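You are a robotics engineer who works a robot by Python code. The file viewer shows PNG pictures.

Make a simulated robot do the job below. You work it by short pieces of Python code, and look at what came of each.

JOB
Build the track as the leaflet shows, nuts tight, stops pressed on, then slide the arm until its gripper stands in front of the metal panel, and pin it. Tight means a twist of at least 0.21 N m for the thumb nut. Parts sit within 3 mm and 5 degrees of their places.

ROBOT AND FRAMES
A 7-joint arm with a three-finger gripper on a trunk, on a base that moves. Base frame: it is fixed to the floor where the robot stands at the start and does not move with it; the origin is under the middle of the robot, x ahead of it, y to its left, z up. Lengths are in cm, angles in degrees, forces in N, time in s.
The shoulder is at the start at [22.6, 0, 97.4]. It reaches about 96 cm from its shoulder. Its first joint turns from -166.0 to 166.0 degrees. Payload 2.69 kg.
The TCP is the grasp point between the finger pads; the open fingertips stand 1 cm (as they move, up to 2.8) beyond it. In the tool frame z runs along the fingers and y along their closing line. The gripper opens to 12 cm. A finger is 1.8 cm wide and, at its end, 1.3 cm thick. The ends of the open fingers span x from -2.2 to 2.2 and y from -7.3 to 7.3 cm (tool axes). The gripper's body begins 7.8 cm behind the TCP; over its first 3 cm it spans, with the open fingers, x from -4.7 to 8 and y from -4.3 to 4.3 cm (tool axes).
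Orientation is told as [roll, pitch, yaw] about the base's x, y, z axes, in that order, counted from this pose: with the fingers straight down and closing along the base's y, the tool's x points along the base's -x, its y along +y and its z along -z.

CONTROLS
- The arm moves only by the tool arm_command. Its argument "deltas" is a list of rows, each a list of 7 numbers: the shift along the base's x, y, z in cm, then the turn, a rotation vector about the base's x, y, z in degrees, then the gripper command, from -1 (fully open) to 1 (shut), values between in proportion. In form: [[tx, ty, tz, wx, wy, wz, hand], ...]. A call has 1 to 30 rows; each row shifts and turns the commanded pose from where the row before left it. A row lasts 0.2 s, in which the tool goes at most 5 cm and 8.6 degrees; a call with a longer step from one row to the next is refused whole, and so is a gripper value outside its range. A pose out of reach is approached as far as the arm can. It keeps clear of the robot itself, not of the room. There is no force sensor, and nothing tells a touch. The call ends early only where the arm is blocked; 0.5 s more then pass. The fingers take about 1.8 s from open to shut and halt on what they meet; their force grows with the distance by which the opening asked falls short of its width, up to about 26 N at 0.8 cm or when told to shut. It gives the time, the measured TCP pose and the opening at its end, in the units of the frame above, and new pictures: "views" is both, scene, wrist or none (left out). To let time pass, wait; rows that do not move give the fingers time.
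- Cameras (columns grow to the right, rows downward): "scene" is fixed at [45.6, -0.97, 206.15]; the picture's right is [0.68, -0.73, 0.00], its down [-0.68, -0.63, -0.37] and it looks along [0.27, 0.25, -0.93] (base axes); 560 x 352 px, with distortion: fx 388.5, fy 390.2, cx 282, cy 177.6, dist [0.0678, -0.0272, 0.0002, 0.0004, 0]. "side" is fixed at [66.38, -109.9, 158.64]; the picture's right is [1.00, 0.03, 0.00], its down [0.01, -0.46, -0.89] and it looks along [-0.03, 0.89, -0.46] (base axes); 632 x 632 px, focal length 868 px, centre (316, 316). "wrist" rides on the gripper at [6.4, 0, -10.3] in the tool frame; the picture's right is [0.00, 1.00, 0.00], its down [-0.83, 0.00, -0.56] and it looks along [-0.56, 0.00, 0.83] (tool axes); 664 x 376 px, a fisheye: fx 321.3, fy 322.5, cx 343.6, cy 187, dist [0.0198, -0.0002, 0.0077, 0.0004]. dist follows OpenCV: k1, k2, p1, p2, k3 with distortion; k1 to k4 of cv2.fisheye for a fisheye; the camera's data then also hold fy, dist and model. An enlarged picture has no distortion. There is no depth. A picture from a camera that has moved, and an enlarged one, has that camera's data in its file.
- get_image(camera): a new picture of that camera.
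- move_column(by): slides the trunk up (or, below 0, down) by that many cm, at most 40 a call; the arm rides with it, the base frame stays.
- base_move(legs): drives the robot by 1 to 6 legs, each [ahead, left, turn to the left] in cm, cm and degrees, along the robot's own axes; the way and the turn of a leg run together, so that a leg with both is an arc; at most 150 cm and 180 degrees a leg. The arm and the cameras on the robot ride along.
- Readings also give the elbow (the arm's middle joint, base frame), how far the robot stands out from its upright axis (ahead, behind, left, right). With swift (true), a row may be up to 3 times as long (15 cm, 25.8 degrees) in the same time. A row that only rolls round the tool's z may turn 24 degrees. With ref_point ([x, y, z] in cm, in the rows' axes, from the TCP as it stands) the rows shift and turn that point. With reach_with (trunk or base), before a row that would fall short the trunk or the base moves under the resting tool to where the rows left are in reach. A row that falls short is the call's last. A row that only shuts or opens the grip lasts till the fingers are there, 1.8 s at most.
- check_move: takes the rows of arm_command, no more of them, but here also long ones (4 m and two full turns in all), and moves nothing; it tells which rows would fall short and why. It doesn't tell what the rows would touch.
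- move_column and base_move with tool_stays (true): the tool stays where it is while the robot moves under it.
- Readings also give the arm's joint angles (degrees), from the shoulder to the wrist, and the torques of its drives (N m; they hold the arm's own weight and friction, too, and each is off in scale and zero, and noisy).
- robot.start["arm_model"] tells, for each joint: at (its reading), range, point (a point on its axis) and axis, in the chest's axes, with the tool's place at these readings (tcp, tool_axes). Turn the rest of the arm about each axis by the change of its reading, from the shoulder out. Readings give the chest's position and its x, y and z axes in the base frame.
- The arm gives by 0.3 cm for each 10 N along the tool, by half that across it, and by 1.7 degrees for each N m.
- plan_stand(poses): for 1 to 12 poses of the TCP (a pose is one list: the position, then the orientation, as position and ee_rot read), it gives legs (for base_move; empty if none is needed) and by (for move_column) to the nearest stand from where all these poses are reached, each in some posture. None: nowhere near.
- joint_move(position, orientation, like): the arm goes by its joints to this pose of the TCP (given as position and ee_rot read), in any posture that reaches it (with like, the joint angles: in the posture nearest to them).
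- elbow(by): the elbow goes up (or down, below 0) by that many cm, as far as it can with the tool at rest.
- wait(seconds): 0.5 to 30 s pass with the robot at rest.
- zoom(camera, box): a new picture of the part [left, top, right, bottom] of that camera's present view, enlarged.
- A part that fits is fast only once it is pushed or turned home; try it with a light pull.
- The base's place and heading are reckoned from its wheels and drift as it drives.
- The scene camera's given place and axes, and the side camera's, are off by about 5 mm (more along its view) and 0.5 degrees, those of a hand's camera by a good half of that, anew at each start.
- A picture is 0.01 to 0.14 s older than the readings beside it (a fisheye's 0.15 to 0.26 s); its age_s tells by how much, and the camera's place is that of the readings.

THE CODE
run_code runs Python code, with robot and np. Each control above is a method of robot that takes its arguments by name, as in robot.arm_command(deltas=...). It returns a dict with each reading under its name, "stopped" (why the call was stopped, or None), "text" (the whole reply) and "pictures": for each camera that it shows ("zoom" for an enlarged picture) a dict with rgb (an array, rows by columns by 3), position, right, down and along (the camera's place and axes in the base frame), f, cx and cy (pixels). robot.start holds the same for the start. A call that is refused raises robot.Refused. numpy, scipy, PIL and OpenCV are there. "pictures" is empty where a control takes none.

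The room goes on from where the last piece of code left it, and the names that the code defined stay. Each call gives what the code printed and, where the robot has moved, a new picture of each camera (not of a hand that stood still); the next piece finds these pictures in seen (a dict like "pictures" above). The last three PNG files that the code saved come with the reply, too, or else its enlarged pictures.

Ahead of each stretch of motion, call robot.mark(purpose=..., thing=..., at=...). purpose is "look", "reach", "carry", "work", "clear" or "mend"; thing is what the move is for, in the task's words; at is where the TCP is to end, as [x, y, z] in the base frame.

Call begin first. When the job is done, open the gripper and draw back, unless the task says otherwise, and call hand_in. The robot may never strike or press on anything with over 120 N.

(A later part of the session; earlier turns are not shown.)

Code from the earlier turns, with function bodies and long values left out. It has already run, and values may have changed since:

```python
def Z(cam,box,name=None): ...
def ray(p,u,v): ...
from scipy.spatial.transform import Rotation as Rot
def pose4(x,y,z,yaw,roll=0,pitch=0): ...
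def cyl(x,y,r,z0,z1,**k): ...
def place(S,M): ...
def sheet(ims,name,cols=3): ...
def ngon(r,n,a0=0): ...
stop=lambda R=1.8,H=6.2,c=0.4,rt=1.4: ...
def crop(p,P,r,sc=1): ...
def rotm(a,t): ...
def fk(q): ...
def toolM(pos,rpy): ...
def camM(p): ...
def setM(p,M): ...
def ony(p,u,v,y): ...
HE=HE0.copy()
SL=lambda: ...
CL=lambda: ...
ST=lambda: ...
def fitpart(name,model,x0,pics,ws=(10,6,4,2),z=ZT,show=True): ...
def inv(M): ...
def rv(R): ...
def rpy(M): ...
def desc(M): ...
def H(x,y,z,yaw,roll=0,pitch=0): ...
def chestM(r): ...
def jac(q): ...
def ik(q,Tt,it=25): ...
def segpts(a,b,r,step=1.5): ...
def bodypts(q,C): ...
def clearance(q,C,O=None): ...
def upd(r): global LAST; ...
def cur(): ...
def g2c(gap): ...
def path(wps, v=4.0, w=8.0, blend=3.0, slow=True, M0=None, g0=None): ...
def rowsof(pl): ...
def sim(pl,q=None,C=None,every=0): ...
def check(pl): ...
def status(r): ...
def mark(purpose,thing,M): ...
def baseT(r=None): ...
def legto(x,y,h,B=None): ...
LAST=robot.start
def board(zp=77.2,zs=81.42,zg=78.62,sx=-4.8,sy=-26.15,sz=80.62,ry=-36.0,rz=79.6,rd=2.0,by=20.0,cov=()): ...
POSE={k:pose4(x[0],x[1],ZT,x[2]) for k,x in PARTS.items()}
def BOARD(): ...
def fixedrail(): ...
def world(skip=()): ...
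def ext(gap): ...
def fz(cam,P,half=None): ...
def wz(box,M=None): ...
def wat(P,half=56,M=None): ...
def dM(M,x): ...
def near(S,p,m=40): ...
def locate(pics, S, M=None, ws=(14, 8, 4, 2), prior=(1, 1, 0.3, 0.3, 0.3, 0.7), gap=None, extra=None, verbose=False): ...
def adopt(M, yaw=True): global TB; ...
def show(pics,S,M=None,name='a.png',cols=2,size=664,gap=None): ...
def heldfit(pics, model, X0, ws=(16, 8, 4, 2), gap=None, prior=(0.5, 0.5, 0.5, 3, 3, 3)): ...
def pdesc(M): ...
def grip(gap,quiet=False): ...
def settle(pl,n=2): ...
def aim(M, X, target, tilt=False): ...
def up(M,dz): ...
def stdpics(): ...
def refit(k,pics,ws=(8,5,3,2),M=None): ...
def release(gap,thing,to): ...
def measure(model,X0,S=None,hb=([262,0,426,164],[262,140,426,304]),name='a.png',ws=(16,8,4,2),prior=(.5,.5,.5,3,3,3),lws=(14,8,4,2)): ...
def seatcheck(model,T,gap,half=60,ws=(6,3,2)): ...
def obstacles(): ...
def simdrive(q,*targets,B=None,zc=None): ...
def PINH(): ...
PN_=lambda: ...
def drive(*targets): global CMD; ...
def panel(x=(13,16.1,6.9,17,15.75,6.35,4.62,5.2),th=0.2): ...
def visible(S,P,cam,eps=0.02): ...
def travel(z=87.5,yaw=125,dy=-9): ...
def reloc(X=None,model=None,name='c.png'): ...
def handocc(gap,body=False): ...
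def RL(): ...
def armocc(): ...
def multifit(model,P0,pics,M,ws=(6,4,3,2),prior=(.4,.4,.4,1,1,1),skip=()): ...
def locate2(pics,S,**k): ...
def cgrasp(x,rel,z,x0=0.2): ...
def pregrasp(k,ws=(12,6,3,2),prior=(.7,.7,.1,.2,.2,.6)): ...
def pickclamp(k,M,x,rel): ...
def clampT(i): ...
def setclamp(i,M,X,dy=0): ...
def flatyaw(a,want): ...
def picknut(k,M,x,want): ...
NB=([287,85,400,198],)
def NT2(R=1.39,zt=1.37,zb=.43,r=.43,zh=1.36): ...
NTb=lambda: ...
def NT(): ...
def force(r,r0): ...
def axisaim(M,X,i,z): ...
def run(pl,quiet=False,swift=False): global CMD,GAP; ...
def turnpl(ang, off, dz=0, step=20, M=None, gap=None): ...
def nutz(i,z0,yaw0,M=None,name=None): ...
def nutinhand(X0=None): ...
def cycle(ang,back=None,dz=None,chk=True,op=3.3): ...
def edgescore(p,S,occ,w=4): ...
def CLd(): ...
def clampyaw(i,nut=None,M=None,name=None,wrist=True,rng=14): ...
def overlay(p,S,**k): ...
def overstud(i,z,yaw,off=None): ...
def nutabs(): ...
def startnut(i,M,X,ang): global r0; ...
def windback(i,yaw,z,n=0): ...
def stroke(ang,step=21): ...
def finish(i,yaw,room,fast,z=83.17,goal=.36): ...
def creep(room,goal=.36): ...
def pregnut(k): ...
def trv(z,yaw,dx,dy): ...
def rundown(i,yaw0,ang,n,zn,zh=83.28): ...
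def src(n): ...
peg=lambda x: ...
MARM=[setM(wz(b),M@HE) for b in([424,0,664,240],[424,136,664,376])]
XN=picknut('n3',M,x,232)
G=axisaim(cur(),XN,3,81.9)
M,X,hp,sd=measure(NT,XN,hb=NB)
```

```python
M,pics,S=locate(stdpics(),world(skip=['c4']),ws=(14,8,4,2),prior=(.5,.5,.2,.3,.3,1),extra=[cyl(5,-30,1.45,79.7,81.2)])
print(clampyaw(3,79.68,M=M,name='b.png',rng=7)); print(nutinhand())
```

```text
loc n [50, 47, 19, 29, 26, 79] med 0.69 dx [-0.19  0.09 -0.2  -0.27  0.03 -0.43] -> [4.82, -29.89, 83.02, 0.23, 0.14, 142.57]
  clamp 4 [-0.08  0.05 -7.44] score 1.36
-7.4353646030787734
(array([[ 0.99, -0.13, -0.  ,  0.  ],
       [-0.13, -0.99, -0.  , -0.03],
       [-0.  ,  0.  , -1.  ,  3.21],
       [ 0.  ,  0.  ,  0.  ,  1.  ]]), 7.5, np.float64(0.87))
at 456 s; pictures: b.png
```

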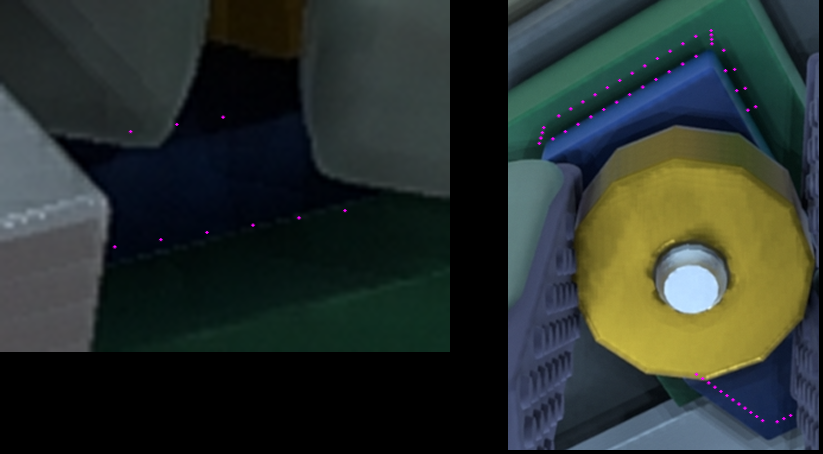

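```python
print(clampyaw(3,79.68,M=M,name='b.png',wrist=False,rng=7))
p=fz('side',[5,-30,79.3],22); S=place(CL(),clampT(3)); o=overlay(p,S,crop=False,size=660); im=np.clip((np.array(p['rgb'])/255.)**.5*255,0,255).astype(np.uint8); p2=dict(p,rgb=im)
sheet([overlay(p2,S,crop=False,size=660)],'a.png',1)
```

```text
clamp 4 [-0.   0.1  2.5] score 0.55
2.4982483418106223
at 456 s; pictures: b.png, a.png
```

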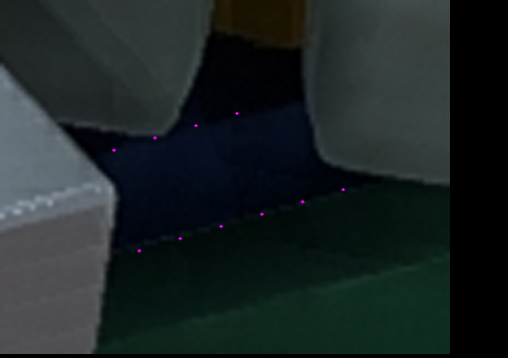

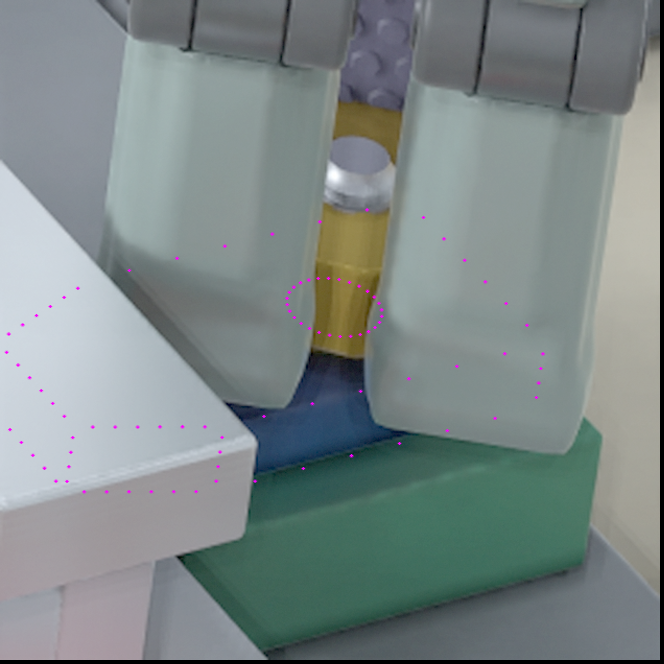

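```python
mark('work','thumb nut',overstud(3,83.12,143))
windback(3,315.7,83.25); r=stroke(171,step=20); print(nutinhand()[1:], nutz(3,79.62,0))
if r['joint torques'][6]<.15:
    fe,s,xx,ya=nutabs(); yw=flatyaw(ya,265); print(fe,ya,yw)
    OFF=(-.12,.02); windback(3,yw,83.12,2); r=grip(1.6,True); print(r['finger_gap'],r['joint torques'][4:],nutabs())
    ok=creep(yw-144); print(ok,desc(cur()))
```

```text
gap 2.61 tq [0.21, 0.23, 0.15] F [ 1.1 -0.1  0.8] j7 11.3
  n [17] med 0.64 x [79.586, -12.373]
(0.5, np.float64(0.85)) [ 79.59 -12.37]
at 462 s; pictures: scene, wrist, side, 1047_zoom.png, 1048_zoom.png, 1049_zoom.png
```

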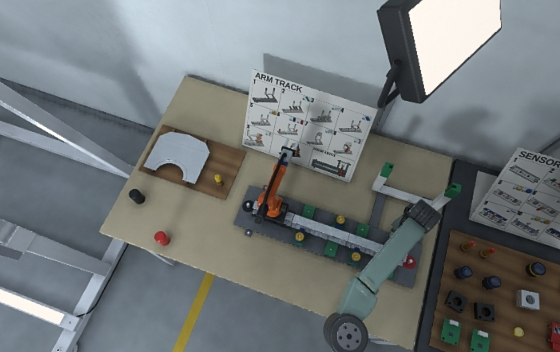

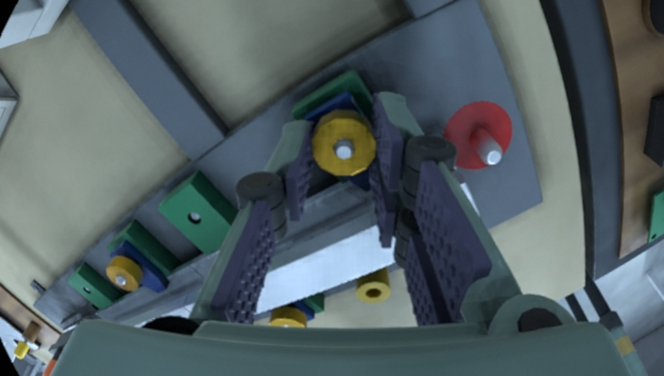

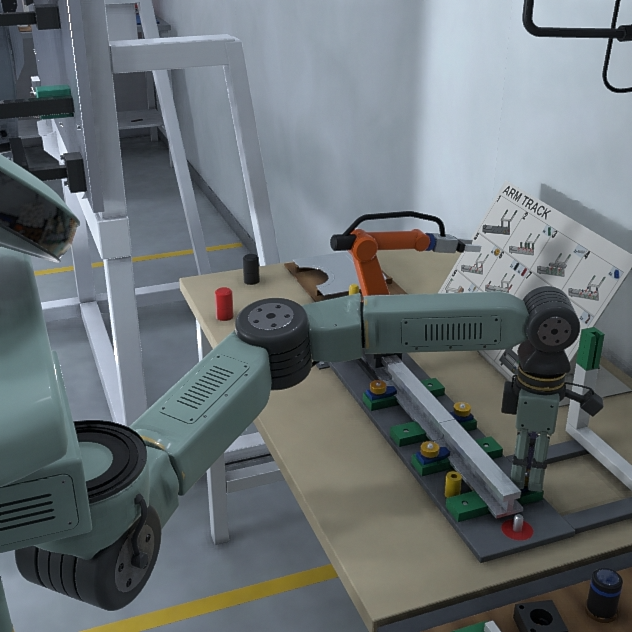

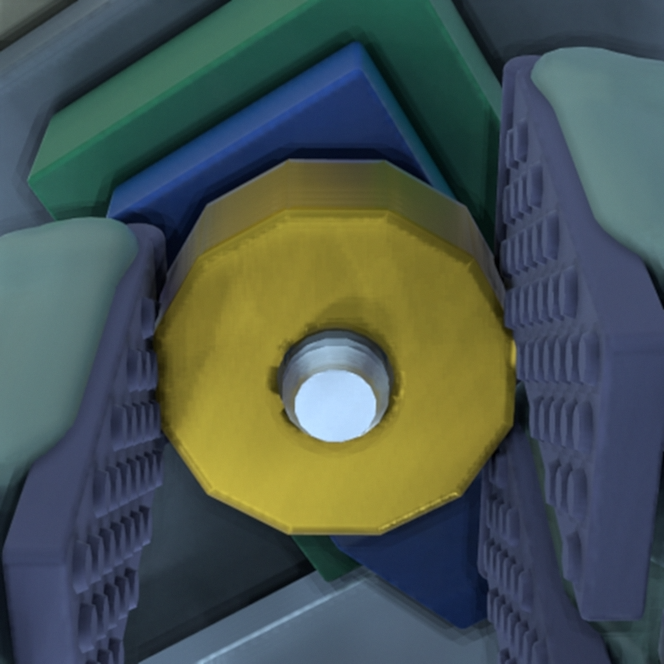

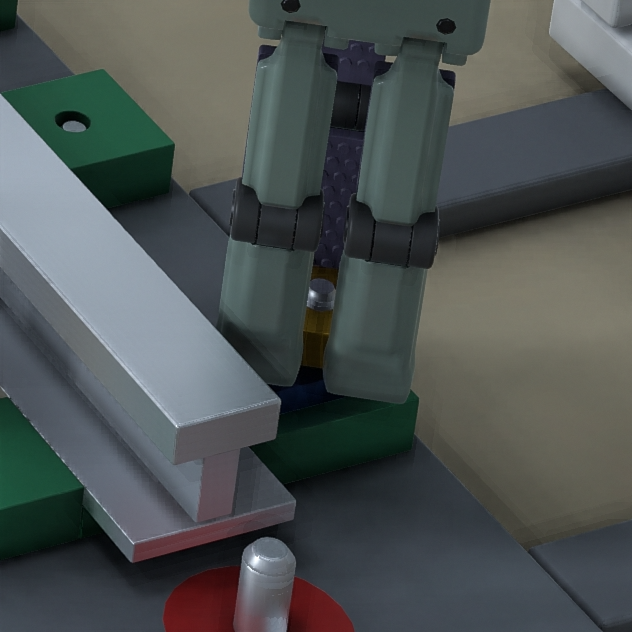

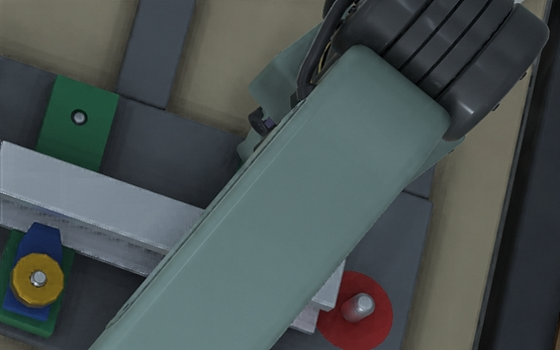

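```python
fe,s,xx,ya=nutabs(); yw=flatyaw(ya,235); print(fe,ya,yw)
mark('work','thumb nut',overstud(3,83.12,yw-20))
OFF=(-.12,.02); windback(3,yw,83.12,2); r=grip(1.6,True); print(r['finger_gap'],r['joint torques'][4:],nutabs())
tot=0
for st in (7,5,4,4,3,3,3,3):
    r=run(settle(turnpl(-st,OFF,step=8),1),True); tot+=st; tq=r['joint torques'][6]; fe,s,xx,ya=nutabs(); print(tot,r['finger_gap'],r['joint torques'][4:],fe,ya,xx)
    if tq>=.35 or fe<-4: break
```

```text
0.5 9.2 234.2
2.71 [0.11, 0.1, 0.06] (6.8, np.float64(2.21), array([0.37, 0.01, 2.61]), 2.4)
7 2.71 [0.16, 0.2, 0.18] 11.9 20.3 [ 0.26 -0.    2.84]
12 2.71 [-0.22, 0.6, 0.24] -13.4 10.6 [0.22 0.01 3.01]
at 466 s; pictures: scene, wrist, side, 1055_zoom.png, 1057_zoom.png, 1059_zoom.png
```

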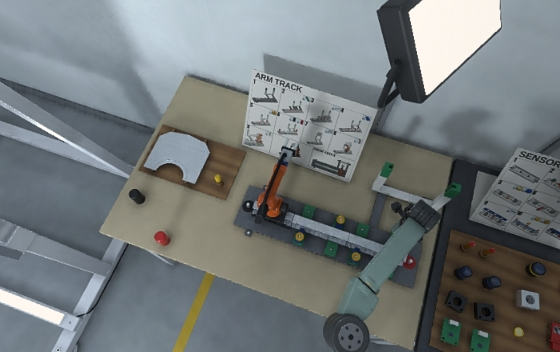

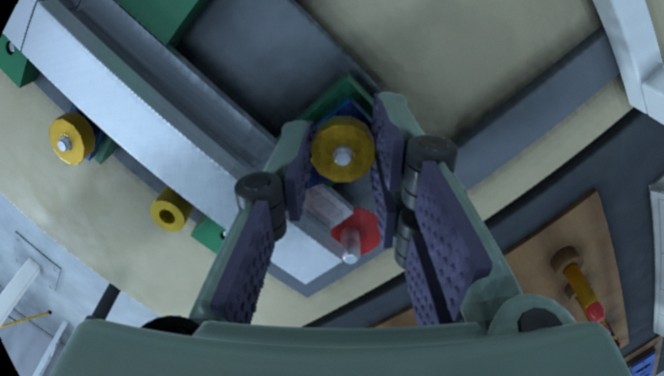

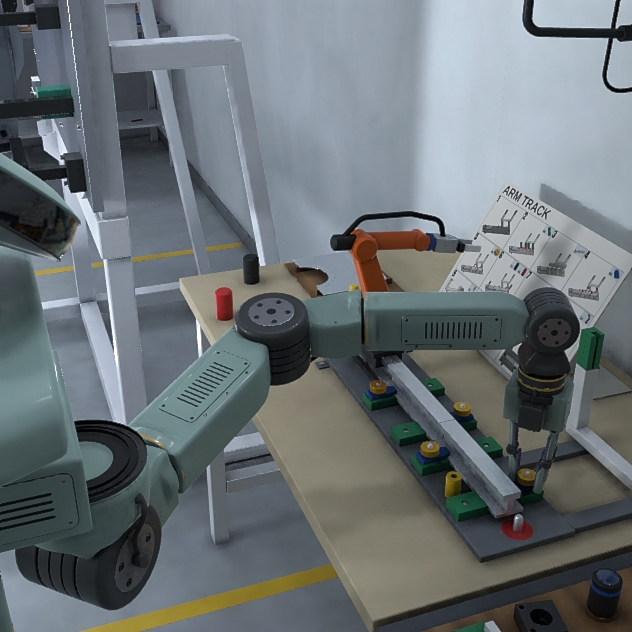

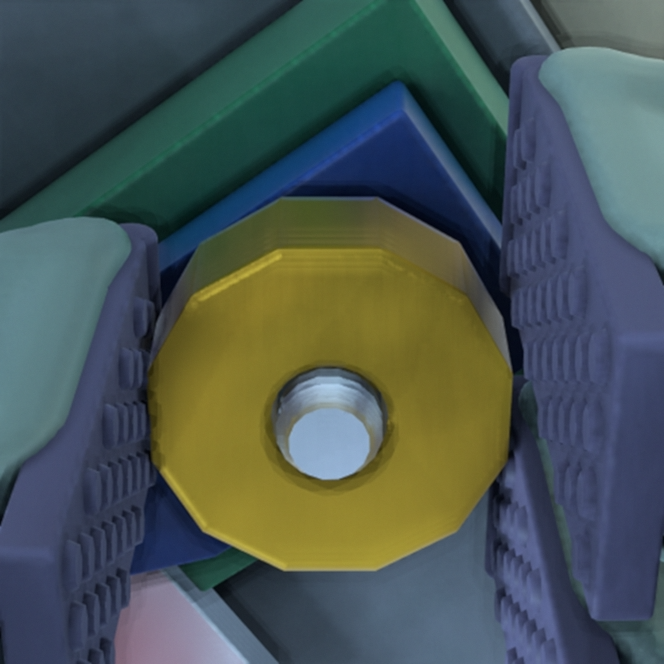

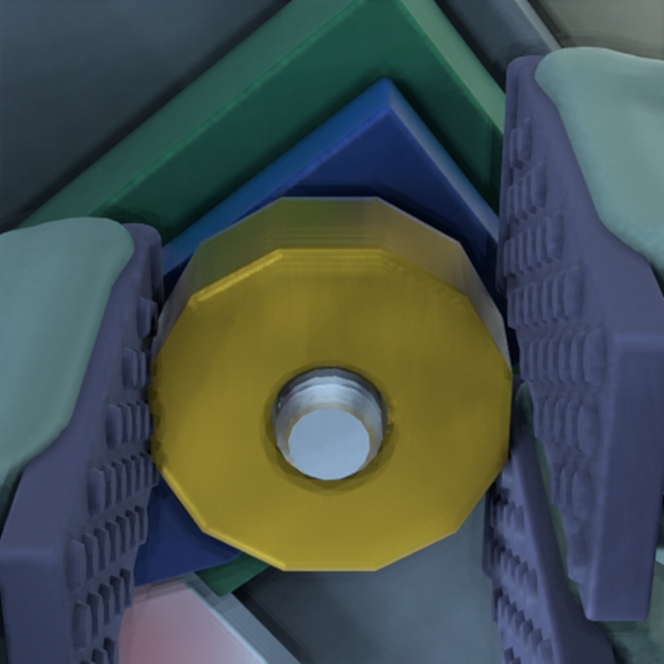

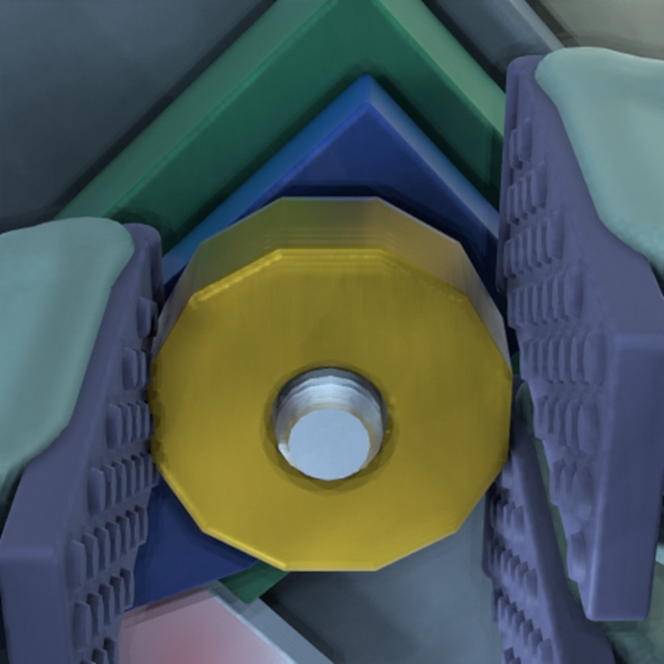

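```python
def lag2():
    X,fe,s=nutinhand(pose4(-.17,-.03,3.17,-15,180,0)); return fe,s,X[:3,3].round(2),round(pdesc(cur()@X)[5]%30,1)
print(lag2())
for st in (5,4,3,3,3):
    r=run(settle(turnpl(-st,OFF,step=8),1),True); tot+=st; tq=r['joint torques'][6]; fe,s,xx,ya=lag2(); print(tot,r['finger_gap'],r['joint torques'][4:],fe,s,ya,xx)
    if tq>=.36 or fe<-4: break
```

```text
(0.3, np.float64(0.95), array([-0.18, -0.02,  3.12]), 26.9)
17 2.71 [0.16, 0.11, 0.34] 0.3 1.01 21.9 [-0.18 -0.02  3.12]
21 2.71 [0.27, 0.21, 0.29] -1.6 1.0 19.8 [-0.19 -0.02  3.11]
24 2.76 [0.11, 0.8, 0.36] -4.0 0.99 19.2 [-0.23 -0.01  3.1 ]
at 468 s; pictures: scene, wrist, side, 1063_zoom.png, 1065_zoom.png, 1067_zoom.png
```

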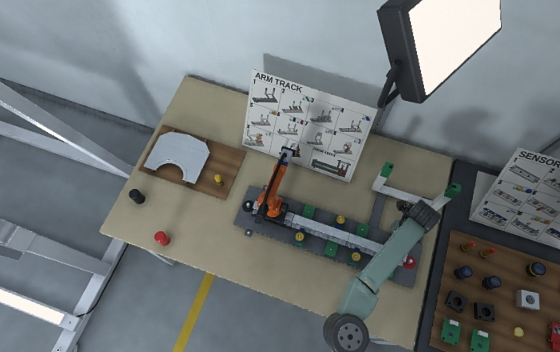

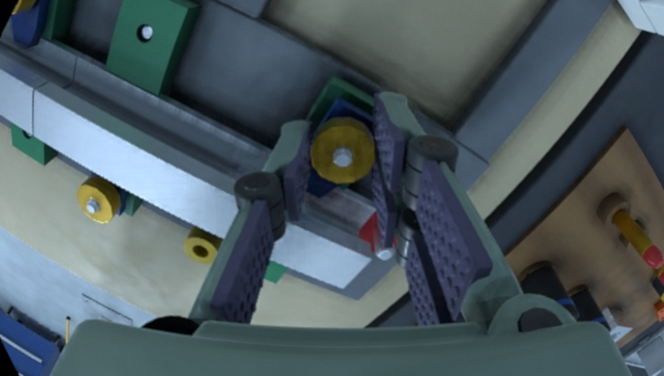

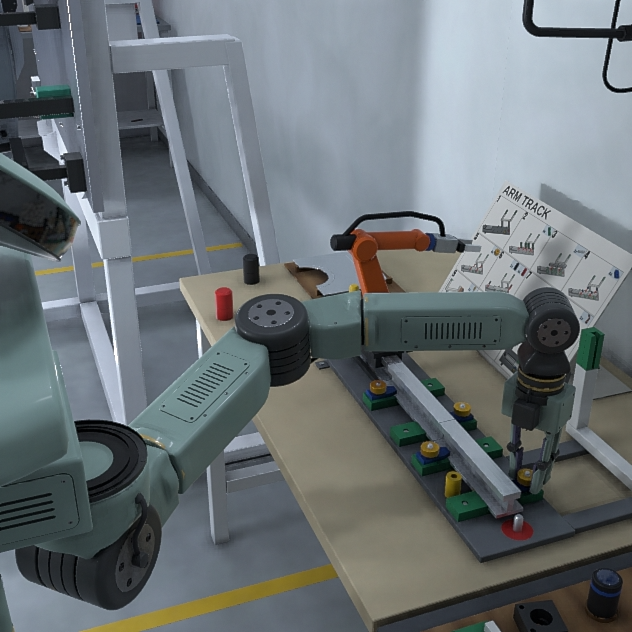

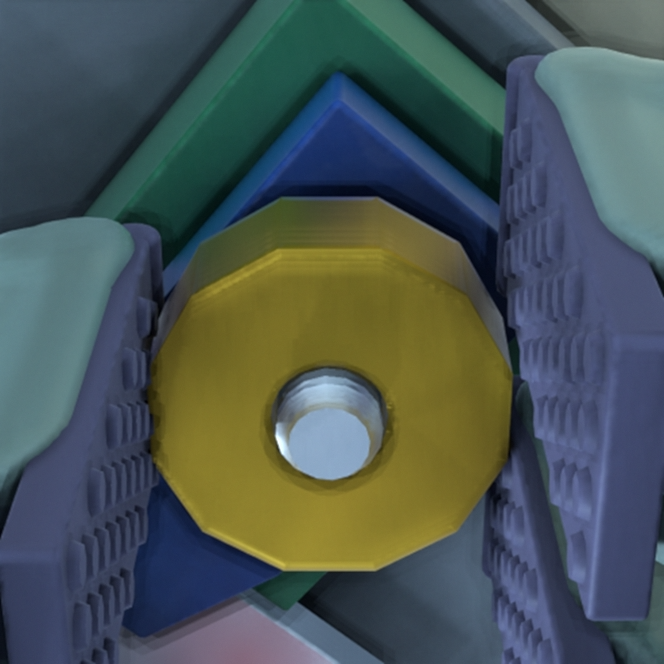

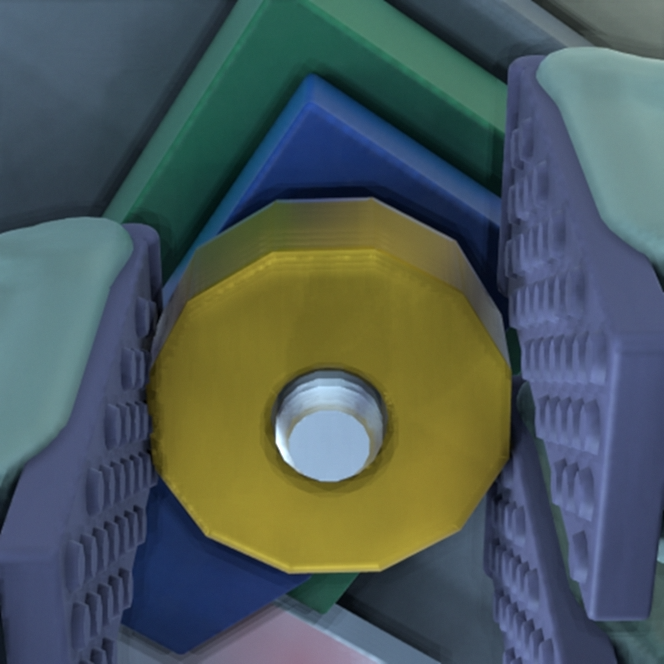

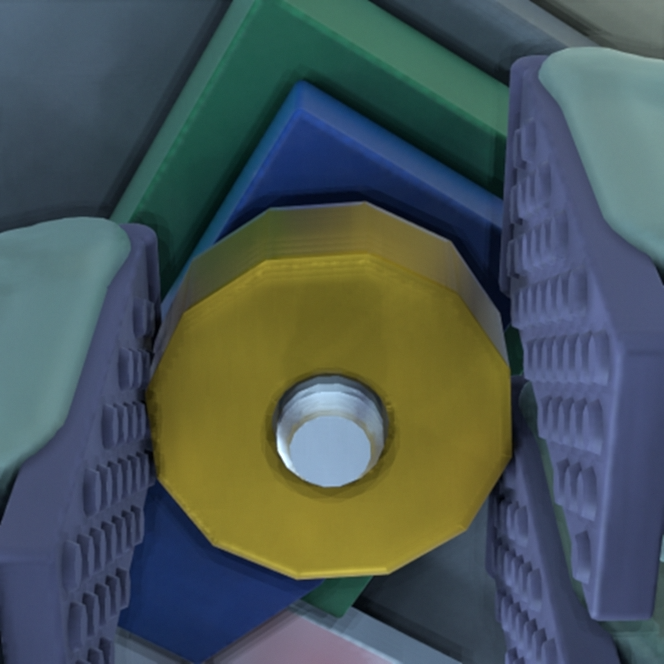

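```python
OFF=(0,0.02); POSE['n3']=pose4(5,-30,79.6,19.2)
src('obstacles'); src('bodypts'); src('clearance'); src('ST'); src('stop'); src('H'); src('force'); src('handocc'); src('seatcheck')
for o in obstacles(): print(o)
Z('scene',[235,60,395,190])
```

```text
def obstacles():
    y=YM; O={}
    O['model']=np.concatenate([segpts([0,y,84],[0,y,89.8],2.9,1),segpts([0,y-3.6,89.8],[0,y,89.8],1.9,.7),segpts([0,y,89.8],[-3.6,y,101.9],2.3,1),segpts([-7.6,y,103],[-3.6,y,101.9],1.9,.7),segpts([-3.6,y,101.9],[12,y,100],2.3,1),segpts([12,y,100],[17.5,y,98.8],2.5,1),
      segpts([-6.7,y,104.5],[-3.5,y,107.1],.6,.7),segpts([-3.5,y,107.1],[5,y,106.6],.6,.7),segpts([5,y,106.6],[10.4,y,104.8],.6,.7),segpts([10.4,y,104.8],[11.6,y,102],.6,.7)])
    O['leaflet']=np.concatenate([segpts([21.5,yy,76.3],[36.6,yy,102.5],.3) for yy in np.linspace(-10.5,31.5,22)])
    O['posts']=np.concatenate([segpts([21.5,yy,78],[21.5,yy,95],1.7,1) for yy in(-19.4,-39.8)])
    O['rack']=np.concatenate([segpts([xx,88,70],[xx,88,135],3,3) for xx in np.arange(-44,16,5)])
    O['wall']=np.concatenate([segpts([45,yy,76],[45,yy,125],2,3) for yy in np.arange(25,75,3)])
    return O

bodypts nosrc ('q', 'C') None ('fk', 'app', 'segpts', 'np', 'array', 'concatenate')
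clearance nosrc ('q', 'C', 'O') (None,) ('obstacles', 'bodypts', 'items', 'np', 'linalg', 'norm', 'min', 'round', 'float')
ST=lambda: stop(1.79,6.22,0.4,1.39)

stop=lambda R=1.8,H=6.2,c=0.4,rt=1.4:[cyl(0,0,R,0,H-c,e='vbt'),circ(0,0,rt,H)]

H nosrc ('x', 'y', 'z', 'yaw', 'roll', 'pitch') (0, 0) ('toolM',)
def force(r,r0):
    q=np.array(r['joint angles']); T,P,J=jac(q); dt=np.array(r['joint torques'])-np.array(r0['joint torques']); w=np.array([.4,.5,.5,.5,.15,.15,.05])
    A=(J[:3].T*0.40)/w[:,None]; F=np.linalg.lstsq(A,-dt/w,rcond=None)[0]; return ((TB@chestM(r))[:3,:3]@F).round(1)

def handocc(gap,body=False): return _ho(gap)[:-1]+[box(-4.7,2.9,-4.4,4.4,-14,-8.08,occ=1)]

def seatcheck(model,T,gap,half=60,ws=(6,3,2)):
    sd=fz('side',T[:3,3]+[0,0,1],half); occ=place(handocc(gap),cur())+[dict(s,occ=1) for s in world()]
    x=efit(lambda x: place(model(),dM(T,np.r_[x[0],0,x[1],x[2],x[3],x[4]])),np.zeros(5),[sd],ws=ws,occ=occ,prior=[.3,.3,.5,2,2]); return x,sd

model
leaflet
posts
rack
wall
at 468 s; pictures: 1069_zoom.png
```

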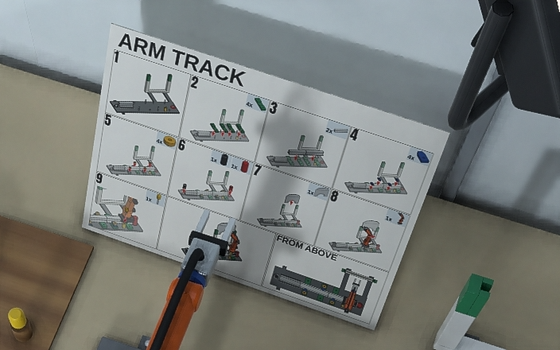

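```python
def zz(cam,box): return robot.zoom(camera=cam,box=box)['pictures']['zoom']['rgb']
a=zz('scene',[280,108,312,132]); b=zz('scene',[303,112,335,136]); c=zz('scene',[324,118,356,142]); d=zz('scene',[258,116,290,140]); e=zz('scene',[308,148,348,178])
sheet([a,b,c,d,e],'a.png',3)
pa=fz('scene',[0,13,92],50); pb_=fz('side',[0,13,92],90)
sheet([pa['rgb'],pb_['rgb']],'b.png',2)
sheet([p['rgb'] for p in MARM],'c.png',2)
```

```text
at 468 s; pictures: a.png, b.png, c.png
```

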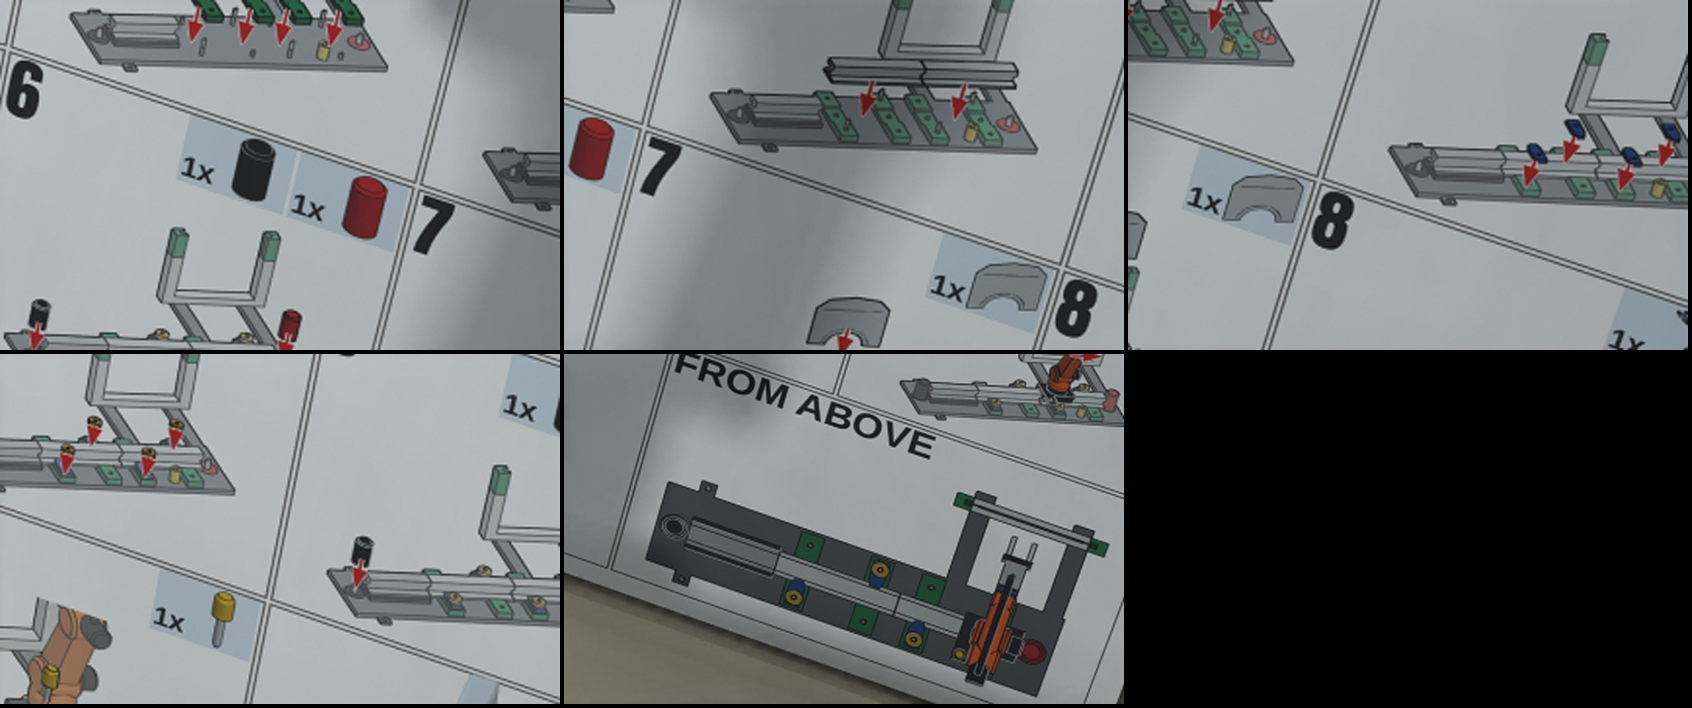

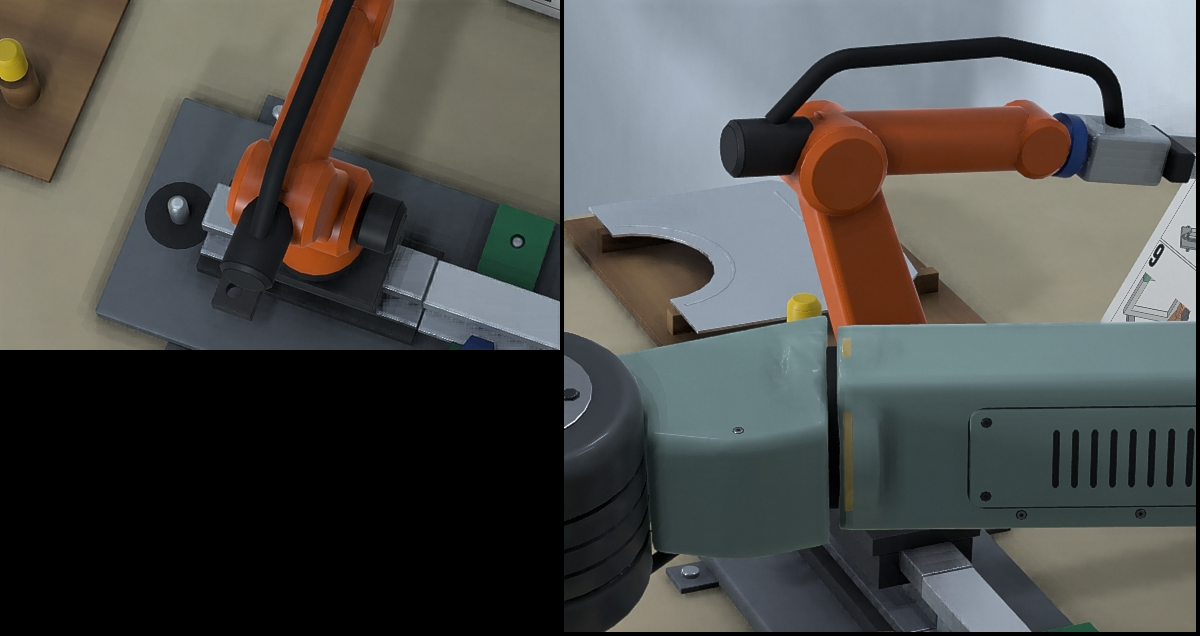

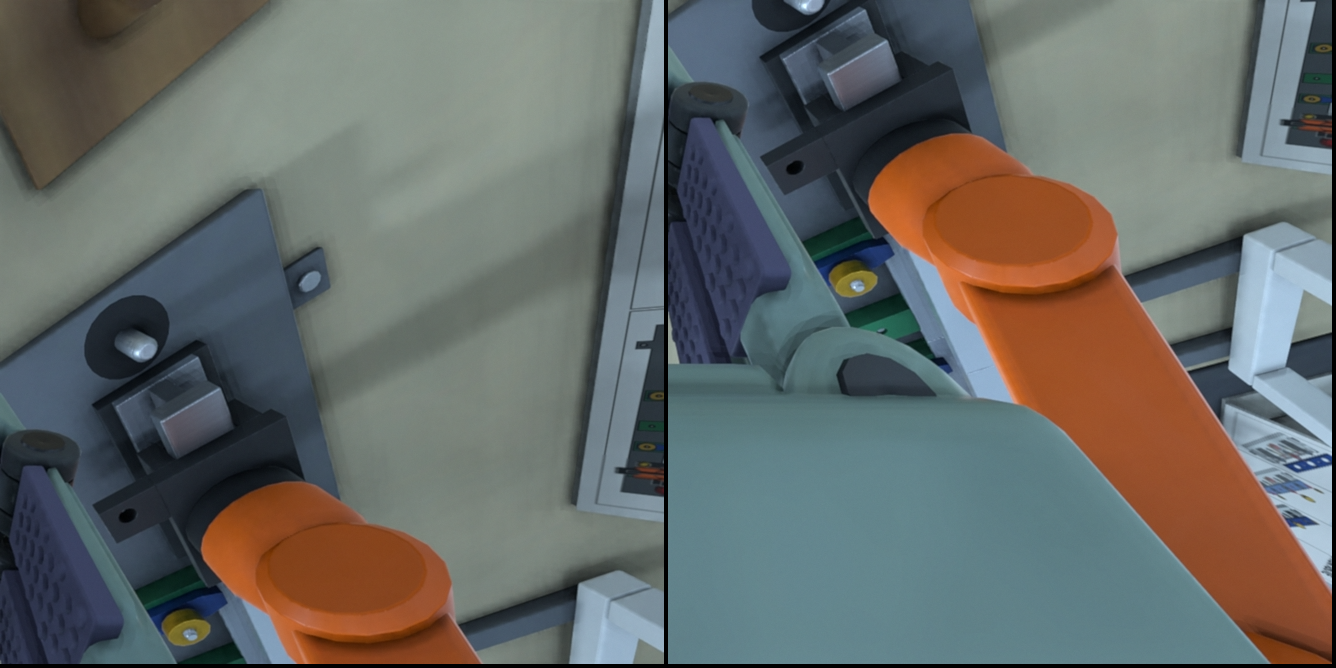

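```python
p=MARM[0]; d=ray(p,348,571) if ray.__code__.co_argcount==3 else ray(p,(348,571)); d=np.array(d).reshape(-1)[-3:]; o=p['position']
for z in(89.6,89.8,90): print('disc',(o+d*(z-o[2])/d[2]).round(2))
print((o+d*(0-o[0])/d[0]).round(2))
print(POSE.keys()); print([ (k,pdesc(v)) for k,v in POSE.items() if k[0] in 'sb' or 'red' in k])
def tiltH(x,y,z,yaw,tx):
    G=H(x,y,z,yaw); G[:3,:3]=Rot.from_rotvec([np.radians(tx),0,0]).as_matrix()@G[:3,:3]; return G
print(tiltH(0,20.2,82.4,270,-12)[:3,2])
q0=np.array(LAST['joint angles'])
for b in[(-74,4),(-72,6),(-72,2)]:
    print(b)
    pl=path([(up(cur(),4),3.4),(H(-3,-31,91,220),5),(trv(92,250,54,14),5.5)],g0=3.4); q=sim(pl); C=simdrive(q,(*b,0)); M0=C@fk(q)[0]
    pl=path([(H(-20,40,92,270),5.5),(tiltH(-10.08,57.44,88,270,-12),5.5),(tiltH(-10.08,57.44,81.2,270,-12),5.5)],M0=M0); q=sim(pl,q,C)
    pl=path([(tiltH(-10.08,57.44,88,270,-12),None),(tiltH(-3,30,88,270,-12),None),(tiltH(0,20.2,86,270,-12),None),(tiltH(0,20.2,82.4,270,-12),None)],M0=pl[-1][0]); q=sim(pl,q,C)
    pl=path([(tiltH(0,21,87,270,-12),None),(H(-12,34,89,270),None),(H(-20.4,42.7,87,270),None),(H(-20.4,42.7,81.2,270),None)],M0=pl[-1][0]); q=sim(pl,q,C)
    pl=path([(H(-20.4,42.7,86,270),None),(H(-21,10,88,270),None),(H(-15,-18,89,270),None),(H(0,-36,88,270),None),(H(0,-36,82.4,270),None)],M0=pl[-1][0]); q=sim(pl,q,C)
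```

```text
disc [ 0.16 13.15 89.6 ]
disc [ 0.06 13.47 89.8 ]
disc [-0.05 13.78 90.  ]
[ 0.   13.64 89.91]
dict_keys(['red', 'black', 'C', 'B', 'A', 'pin', 'holder', 'panel', 'D', 'rail1', 'rail2', 'c1', 'c2', 'c4', 'c3', 'n1', 'n2', 'n4', 'n3'])
[('red', [-20.37, 42.68, 76.0, 0.0, 0.0, -6.26]), ('black', [-10.08, 57.44, 76.0, 0.0, 0.0, -7.54])]
[ 0.   -0.21 -0.98]
(-74, 4)
 sim rows 11 q [ -94.  112.   69.  126.   60.   93. -107.] elbow [-56.  -8. 112.] err 0.0 worst (9.3, 'hand', 'posts', 0) end (31.7, 'hand', 'model')
 drive worst (6.7, 'hand', 'model', array([-75.,  -2.,   0.])) hand [-20.17, 18.11, 92.0, 0.0, 0.0, -110.05]
 sim rows 14 q [-67.  96.  91.  24.  78. 103. -49.] elbow [-34.  36. 101.] err 0.01 worst (8.4, 'hand', 'model', 0) end (16.9, 'hand', 'rack')
 sim rows 14 q [-49. 102. 116.  10.  41. 110. -53.] elbow [-26.  29. 104.] err 24.31 worst (16.3, 'elbow', 'model', 5) end (16.3, 'elbow', 'model')
<string>:27: RuntimeWarning: divide by zero encountered in scalar divide
 sim rows 12 q [-49. 102. 116.  10.  47. 110. -53.] elbow [-26.  29. 104.] err 24.03 worst (16.3, 'elbow', 'model', 0) end (16.3, 'elbow', 'model')
 sim rows 26 q [-49. 102. 116.  10.  47. 110. -53.] elbow [-26.  29. 104.] err 82.4 worst (16.3, 'elbow', 'model', 0) end (16.3, 'elbow', 'model')
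(-72, 6)
 sim rows 11 q [ -94.  112.   69.  126.   60.   93. -107.] elbow [-56.  -8. 112.] err 0.0 worst (9.3, 'hand', 'posts', 0) end (31.7, 'hand', 'model')
 drive worst (5.4, 'hand', 'model', array([-73.,  -3.,   0.])) hand [-18.17, 20.11, 92.0, 0.0, 0.0, -110.05]
 sim rows 14 q [-78.  96.  89.  46.  76. 101. -59.] elbow [-39.  40. 101.] err 0.0 worst (7.5, 'hand', 'model', 0) end (16.9, 'hand', 'rack')
 sim rows 14 q [ -69.  100.   87.   95.   69.   87. -116.] elbow [-34.  38. 104.] err 0.0 worst (3.7, 'hand', 'model', 13) end (3.7, 'hand', 'model')
 sim rows 12 q [-107.   99.   86.  109.   80.   91.  -93.] elbow [-57.  41. 104.] err 0.0 worst (4.3, 'hand', 'model', 0) end (27.1, 'wrist', 'model')
 sim rows 26 q [  11.  108.  107.   62.   66.   85. -158.] elbow [-16.  -4. 108.] err 0.67 worst (6.9, 'hand', 'model', 10) end (8.7, 'elbow', 'model')
(-72, 2)
 sim rows 11 q [ -94.  112.   69.  126.   60.   93. -107.] elbow [-56.  -8. 112.] err 0.0 worst (9.3, 'hand', 'posts', 0) end (31.7, 'hand', 'model')
 drive worst (4.9, 'hand', 'model', array([-73.,  -4.,   0.])) hand [-18.17, 16.11, 92.0, 0.0, 0.0, -110.05]
 sim rows 15 q [-63.  96.  92.  12.  79. 104. -41.] elbow [-30.  32. 101.] err 0.45 worst (6.0, 'hand', 'model', 0) end (17.0, 'hand', 'rack')
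 sim rows 14 q [ -71.   99.   87.   92.   70.   88. -111.] elbow [-35.  35. 103.] err 0.36 worst (3.7, 'hand', 'model', 13) end (3.7, 'hand', 'model')
 sim rows 12 q [-106.   99.   86.  103.   81.   92.  -87.] elbow [-56.  37. 103.] err 0.0 worst (4.3, 'hand', 'model', 0) end (27.1, 'wrist', 'model')
 sim rows 26 q [   3.  109.  105.   70.   67.   84. -160.] elbow [-16.  -3. 109.] err 0.0 worst (6.9, 'hand', 'model', 10) end (8.2, 'elbow', 'model')
at 468 s; pictures: none, as the robot has not moved
```

```python
for b in[(-70,4),(-69,5)]:
    print(b)
    pl0=path([(up(cur(),4),3.4),(H(-3,-31,91,220),5),(trv(92,250,48,18),5.5)],g0=3.4); q=sim(pl0); C=simdrive(q,(*b,0)); M0=C@fk(q)[0]
    pl=path([(H(-19,40,91,265),5.5),(tiltH(-10.08,57.44,87,270,-12),5.5),(tiltH(-10.08,57.44,81.2,270,-12),5.5)],M0=M0); q=sim(pl,q,C)
    pl=path([(tiltH(-10.08,57.44,86,270,-12),None),(tiltH(-3,30,88,270,-12),None),(tiltH(0,20.2,86,270,-12),None),(tiltH(0,20.2,82.4,270,-12),None)],M0=pl[-1][0]); q=sim(pl,q,C)
    pl=path([(tiltH(0,21,87,270,-12),None),(H(-12,34,89,260),None),(H(-20.4,42.7,87,255),None),(H(-20.4,42.7,81.2,255),None)],M0=pl[-1][0]); q=sim(pl,q,C)
    pl=path([(H(-20.4,42.7,86,255),None),(H(-19,10,88,260),None),(H(-15,-18,89,270),None),(H(0,-36,88,270),None),(H(0,-36,82.4,270),None)],M0=pl[-1][0]); q=sim(pl,q,C)
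```

```text
(-70, 4)
 sim rows 13 q [-108.  108.   65.  131.   59.   96. -100.] elbow [-64.  -8. 110.] err 0.0 worst (9.3, 'hand', 'posts', 0) end (31.2, 'hand', 'model')
 drive worst (10.0, 'hand', 'model', array([-72.,  -5.,   0.])) hand [-22.16, 22.12, 92.0, 0.0, 0.0, -110.05]
 sim rows 13 q [-79.  96.  89.  43.  77. 102. -55.] elbow [-37.  38. 101.] err 0.0 worst (11.7, 'hand', 'model', 0) end (16.9, 'hand', 'rack')
 sim rows 14 q [ -74.   99.   86.   98.   70.   87. -115.] elbow [-34.  37. 103.] err 0.0 worst (3.7, 'hand', 'model', 13) end (3.7, 'hand', 'model')
 sim rows 12 q [-110.   96.   84.  108.   82.   94.  -74.] elbow [-56.  39. 102.] err 0.0 worst (4.3, 'hand', 'model', 0) end (27.1, 'wrist', 'model')
 sim rows 26 q [   6.  111.  106.   71.   65.   82. -162.] elbow [-14.  -3. 109.] err 1.55 worst (5.0, 'hand', 'model', 10) end (7.4, 'elbow', 'model')
(-69, 5)
 sim rows 13 q [-108.  108.   65.  131.   59.   96. -100.] elbow [-64.  -8. 110.] err 0.0 worst (9.3, 'hand', 'posts', 0) end (31.2, 'hand', 'model')
 drive worst (9.5, 'hand', 'model', array([-71.,  -4.,   0.])) hand [-21.16, 23.12, 92.0, 0.0, 0.0, -110.05]
 sim rows 13 q [-83.  96.  89.  50.  76. 101. -59.] elbow [-38.  40. 101.] err 0.01 worst (11.5, 'hand', 'model', 0) end (16.9, 'hand', 'rack')
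 sim rows 14 q [ -75.   99.   86.  101.   69.   87. -117.] elbow [-34.  38. 103.] err 0.0 worst (3.7, 'hand', 'model', 13) end (3.7, 'hand', 'model')
 sim rows 12 q [-111.   96.   83.  111.   82.   94.  -76.] elbow [-56.  40. 102.] err 0.0 worst (4.3, 'hand', 'model', 0) end (27.1, 'wrist', 'model')
 sim rows 26 q [   7.  112.  107.   71.   64.   82. -163.] elbow [-13.  -3. 110.] err 1.48 worst (5.0, 'hand', 'model', 10) end (7.0, 'elbow', 'model')
at 468 s; pictures: none, as the robot has not moved
```

```python
for b in[(-77,-6),(-78,-9)]:
    print(b)
    pl0=path([(up(cur(),4),3.4),(H(-3,-31,91,220),5),(trv(90,230,53,20),5.5)],g0=3.4); q=sim(pl0); C=simdrive(q,(*b,0)); M0=C@fk(q)[0]
    pl=path([(H(-21,38,88,250),5.5),(H(-20.4,42.7,86,255),5.5),(H(-20.4,42.7,81.2,255),5.5)],M0=M0); q=sim(pl,q,C)
    pl=path([(H(-20.4,42.7,86,255),None),(H(-21,10,88,260),None),(H(-15,-18,90,270),None),(H(0,-36,88,270),None),(H(0,-36,82.4,270),None)],M0=pl[-1][0]); q=sim(pl,q,C)
    pl=path([(H(0,-36,88,270),None),(H(b[0]+53,b[1]+6,92,260),None)],M0=pl[-1][0]); q=sim(pl,q,C)
    C=simdrive(q,(-74,14,0),(-62,26,0),B=pose4(*b,0,0)); M0=C@fk(q)[0]
    pl=path([(tiltH(-10.08,57.44,88,270,-10),5.5),(tiltH(-10.08,57.44,81.2,270,-10),5.5)],M0=M0); q=sim(pl,q,C)
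    pl=path([(tiltH(-10.08,57.44,86,270,-10),None),(tiltH(-3,30,88,270,-10),None),(tiltH(0,20.2,86,270,-10),None),(tiltH(0,20.2,82.4,270,-10),None)],M0=pl[-1][0]); q=sim(pl,q,C)
```

```text
(-77, -6)
 sim rows 12 q [-100.  106.   71.  124.   66.   96.  -79.] elbow [-59.  -7. 108.] err 0.0 worst (9.3, 'hand', 'posts', 0) end (26.9, 'hand', 'model')
 drive worst (8.4, 'hand', 'model', array([-77., -13.,   0.])) hand [-24.16, 14.11, 90.0, 0.0, 0.0, -130.05]
 sim rows 11 q [-95.  98.  88.  79.  83.  93. -60.] elbow [-54.  30. 102.] err 0.0 worst (10.2, 'hand', 'model', 0) end (27.1, 'wrist', 'model')
 sim rows 26 q [  -6.  109.  104.   71.   67.   84. -151.] elbow [-20.  -6. 109.] err 0.0 worst (6.7, 'hand', 'model', 10) end (12.7, 'elbow', 'model')
 sim rows 14 q [ -87.  115.   67.  132.   56.   89. -130.] elbow [-49.  26. 114.] err 0.0 worst (10.8, 'hand', 'model', 11) end (11.2, 'hand', 'model')
 drive worst (8.0, 'hand', 'model', array([-71.,  17.,   0.])) hand [-9.0, 32.0, 92.0, 0.0, 0.0, -100.0]
 sim rows 10 q [-106.   95.   83.  111.   73.   94.  -96.] elbow [-46.  61. 101.] err 0.0 worst (14.9, 'hand', 'model', 0) end (15.4, 'fore', 'rack')
 sim rows 14 q [ -61.  108.   86.  123.   68.   74. -151.] elbow [-20.  54. 109.] err 0.0 worst (3.3, 'hand', 'model', 13) end (3.3, 'hand', 'model')
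(-78, -9)
 sim rows 12 q [-100.  106.   71.  124.   66.   96.  -79.] elbow [-59.  -7. 108.] err 0.0 worst (9.3, 'hand', 'posts', 0) end (26.9, 'hand', 'model')
 drive worst (9.1, 'hand', 'model', array([-78., -13.,   0.])) hand [-25.16, 11.11, 90.0, 0.0, 0.0, -130.05]
 sim rows 11 q [-91.  97.  89.  70.  84.  94. -54.] elbow [-53.  27. 102.] err 0.0 worst (10.1, 'hand', 'model', 0) end (27.1, 'wrist', 'model')
 sim rows 26 q [ -10.  109.  103.   72.   68.   84. -150.] elbow [-21.  -7. 108.] err 0.0 worst (6.7, 'hand', 'model', 10) end (13.7, 'elbow', 'model')
 sim rows 14 q [ -86.  114.   66.  132.   57.   90. -131.] elbow [-50.  23. 113.] err 0.0 worst (13.1, 'elbow', 'model', 3) end (13.3, 'hand', 'model')
 drive worst (8.0, 'hand', 'model', array([-71.,  17.,   0.])) hand [-9.0, 32.0, 92.0, 0.0, 0.0, -100.0]
 sim rows 10 q [-106.   93.   82.  111.   74.   95.  -97.] elbow [-46.  61. 100.] err 0.0 worst (14.9, 'hand', 'model', 0) end (15.3, 'fore', 'rack')
 sim rows 14 q [ -61.  107.   86.  123.   69.   76. -151.] elbow [-20.  54. 108.] err 0.0 worst (3.3, 'hand', 'model', 13) end (3.3, 'hand', 'model')
at 468 s; pictures: none, as the robot has not moved
```

```python
pl0=path([(up(cur(),4),3.4),(H(-3,-31,91,220),5),(trv(90,230,53,20),5.5)],g0=3.4)
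release(3.4,'thumb nut',pl0[-1][0]); run(pl0)
clampyaw(3,79.6,name='b.png',wrist=False,rng=7)
mark('reach','red stop',[-20.37,42.68,81.2]); drive((-77,-6,0))
pl=settle(path([(H(-21,38,88,250),5.5),(H(-20.4,42.7,86,255),5.5)])); sim(pl); run(pl)
M=reloc(); print(desc(M),desc(cur()))
```

```text
t 472.7 stop None read [-26.25, -21.04, 89.56, 0.2, 0.1, -130.15] cmd [-26.29, -21.16, 90.0, 0.0, 0.0, -130.0] gap 5.47 
  q [-99.9, 105.6, 72.2, 124.7, 67.1, 95.1, -78.1] tq [0.78, 12.41, -8.39, -2.73, -0.03, 0.02, 0.02] elbow [-59.  -7. 108.] chestz 97.76 (26.7, 'hand', 'model')
  clamp 4 [-0.06  0.05  0.22] score 0.83
 base [-76.71  -5.89] -0.55 None
 t 476.2 stop None read [-23.35, 14.11, 89.49, 0.0, 0.0, -130.55] cmd [-23.35, 14.11, 90.0, 0.0, 0.0, -130.55] gap 5.47 
  q [-99.9, 105.6, 72.2, 124.7, 67.1, 95.1, -78.1] tq [0.34, 12.45, -8.47, -2.24, 0.07, -0.03, 0.03] elbow [-56.  29. 108.] chestz 97.67 (9.3, 'hand', 'model')
 sim rows 11 q [-96. 101.  85.  78.  80.  97. -59.] elbow [-54.  29. 105.] err 0.0 worst (9.5, 'hand', 'model', 0) end (26.5, 'hand', 'model')
 t 479.1 stop None read [-20.36, 42.6, 85.41, -0.2, 0.2, -104.95] cmd [-20.4, 42.7, 86.0, 0.0, 0.0, -105.0] gap 5.47 
  q [-95.9, 101.4, 86.6, 78.6, 79.7, 95.5, -59.1] tq [0.31, 19.45, -9.44, -1.07, 0.03, 0.06, -0.04] elbow [-54.  30. 105.] chestz 97.68 (26.4, 'hand', 'model')
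  loc n [93, 23, 0, 25, 30, 0] med 0.58 dx [-0.86 -0.07 -0.31  0.1   0.17  0.42] -> [-21.26, 42.63, 85.69, -0.19, 0.05, -104.58]
[-21.26, 42.63, 85.69, -0.19, 0.05, -104.58] [-20.4, 42.7, 86.0, 0.0, 0.0, -105.0]
at 479 s; pictures: scene, wrist, side, b.png, c.png
```

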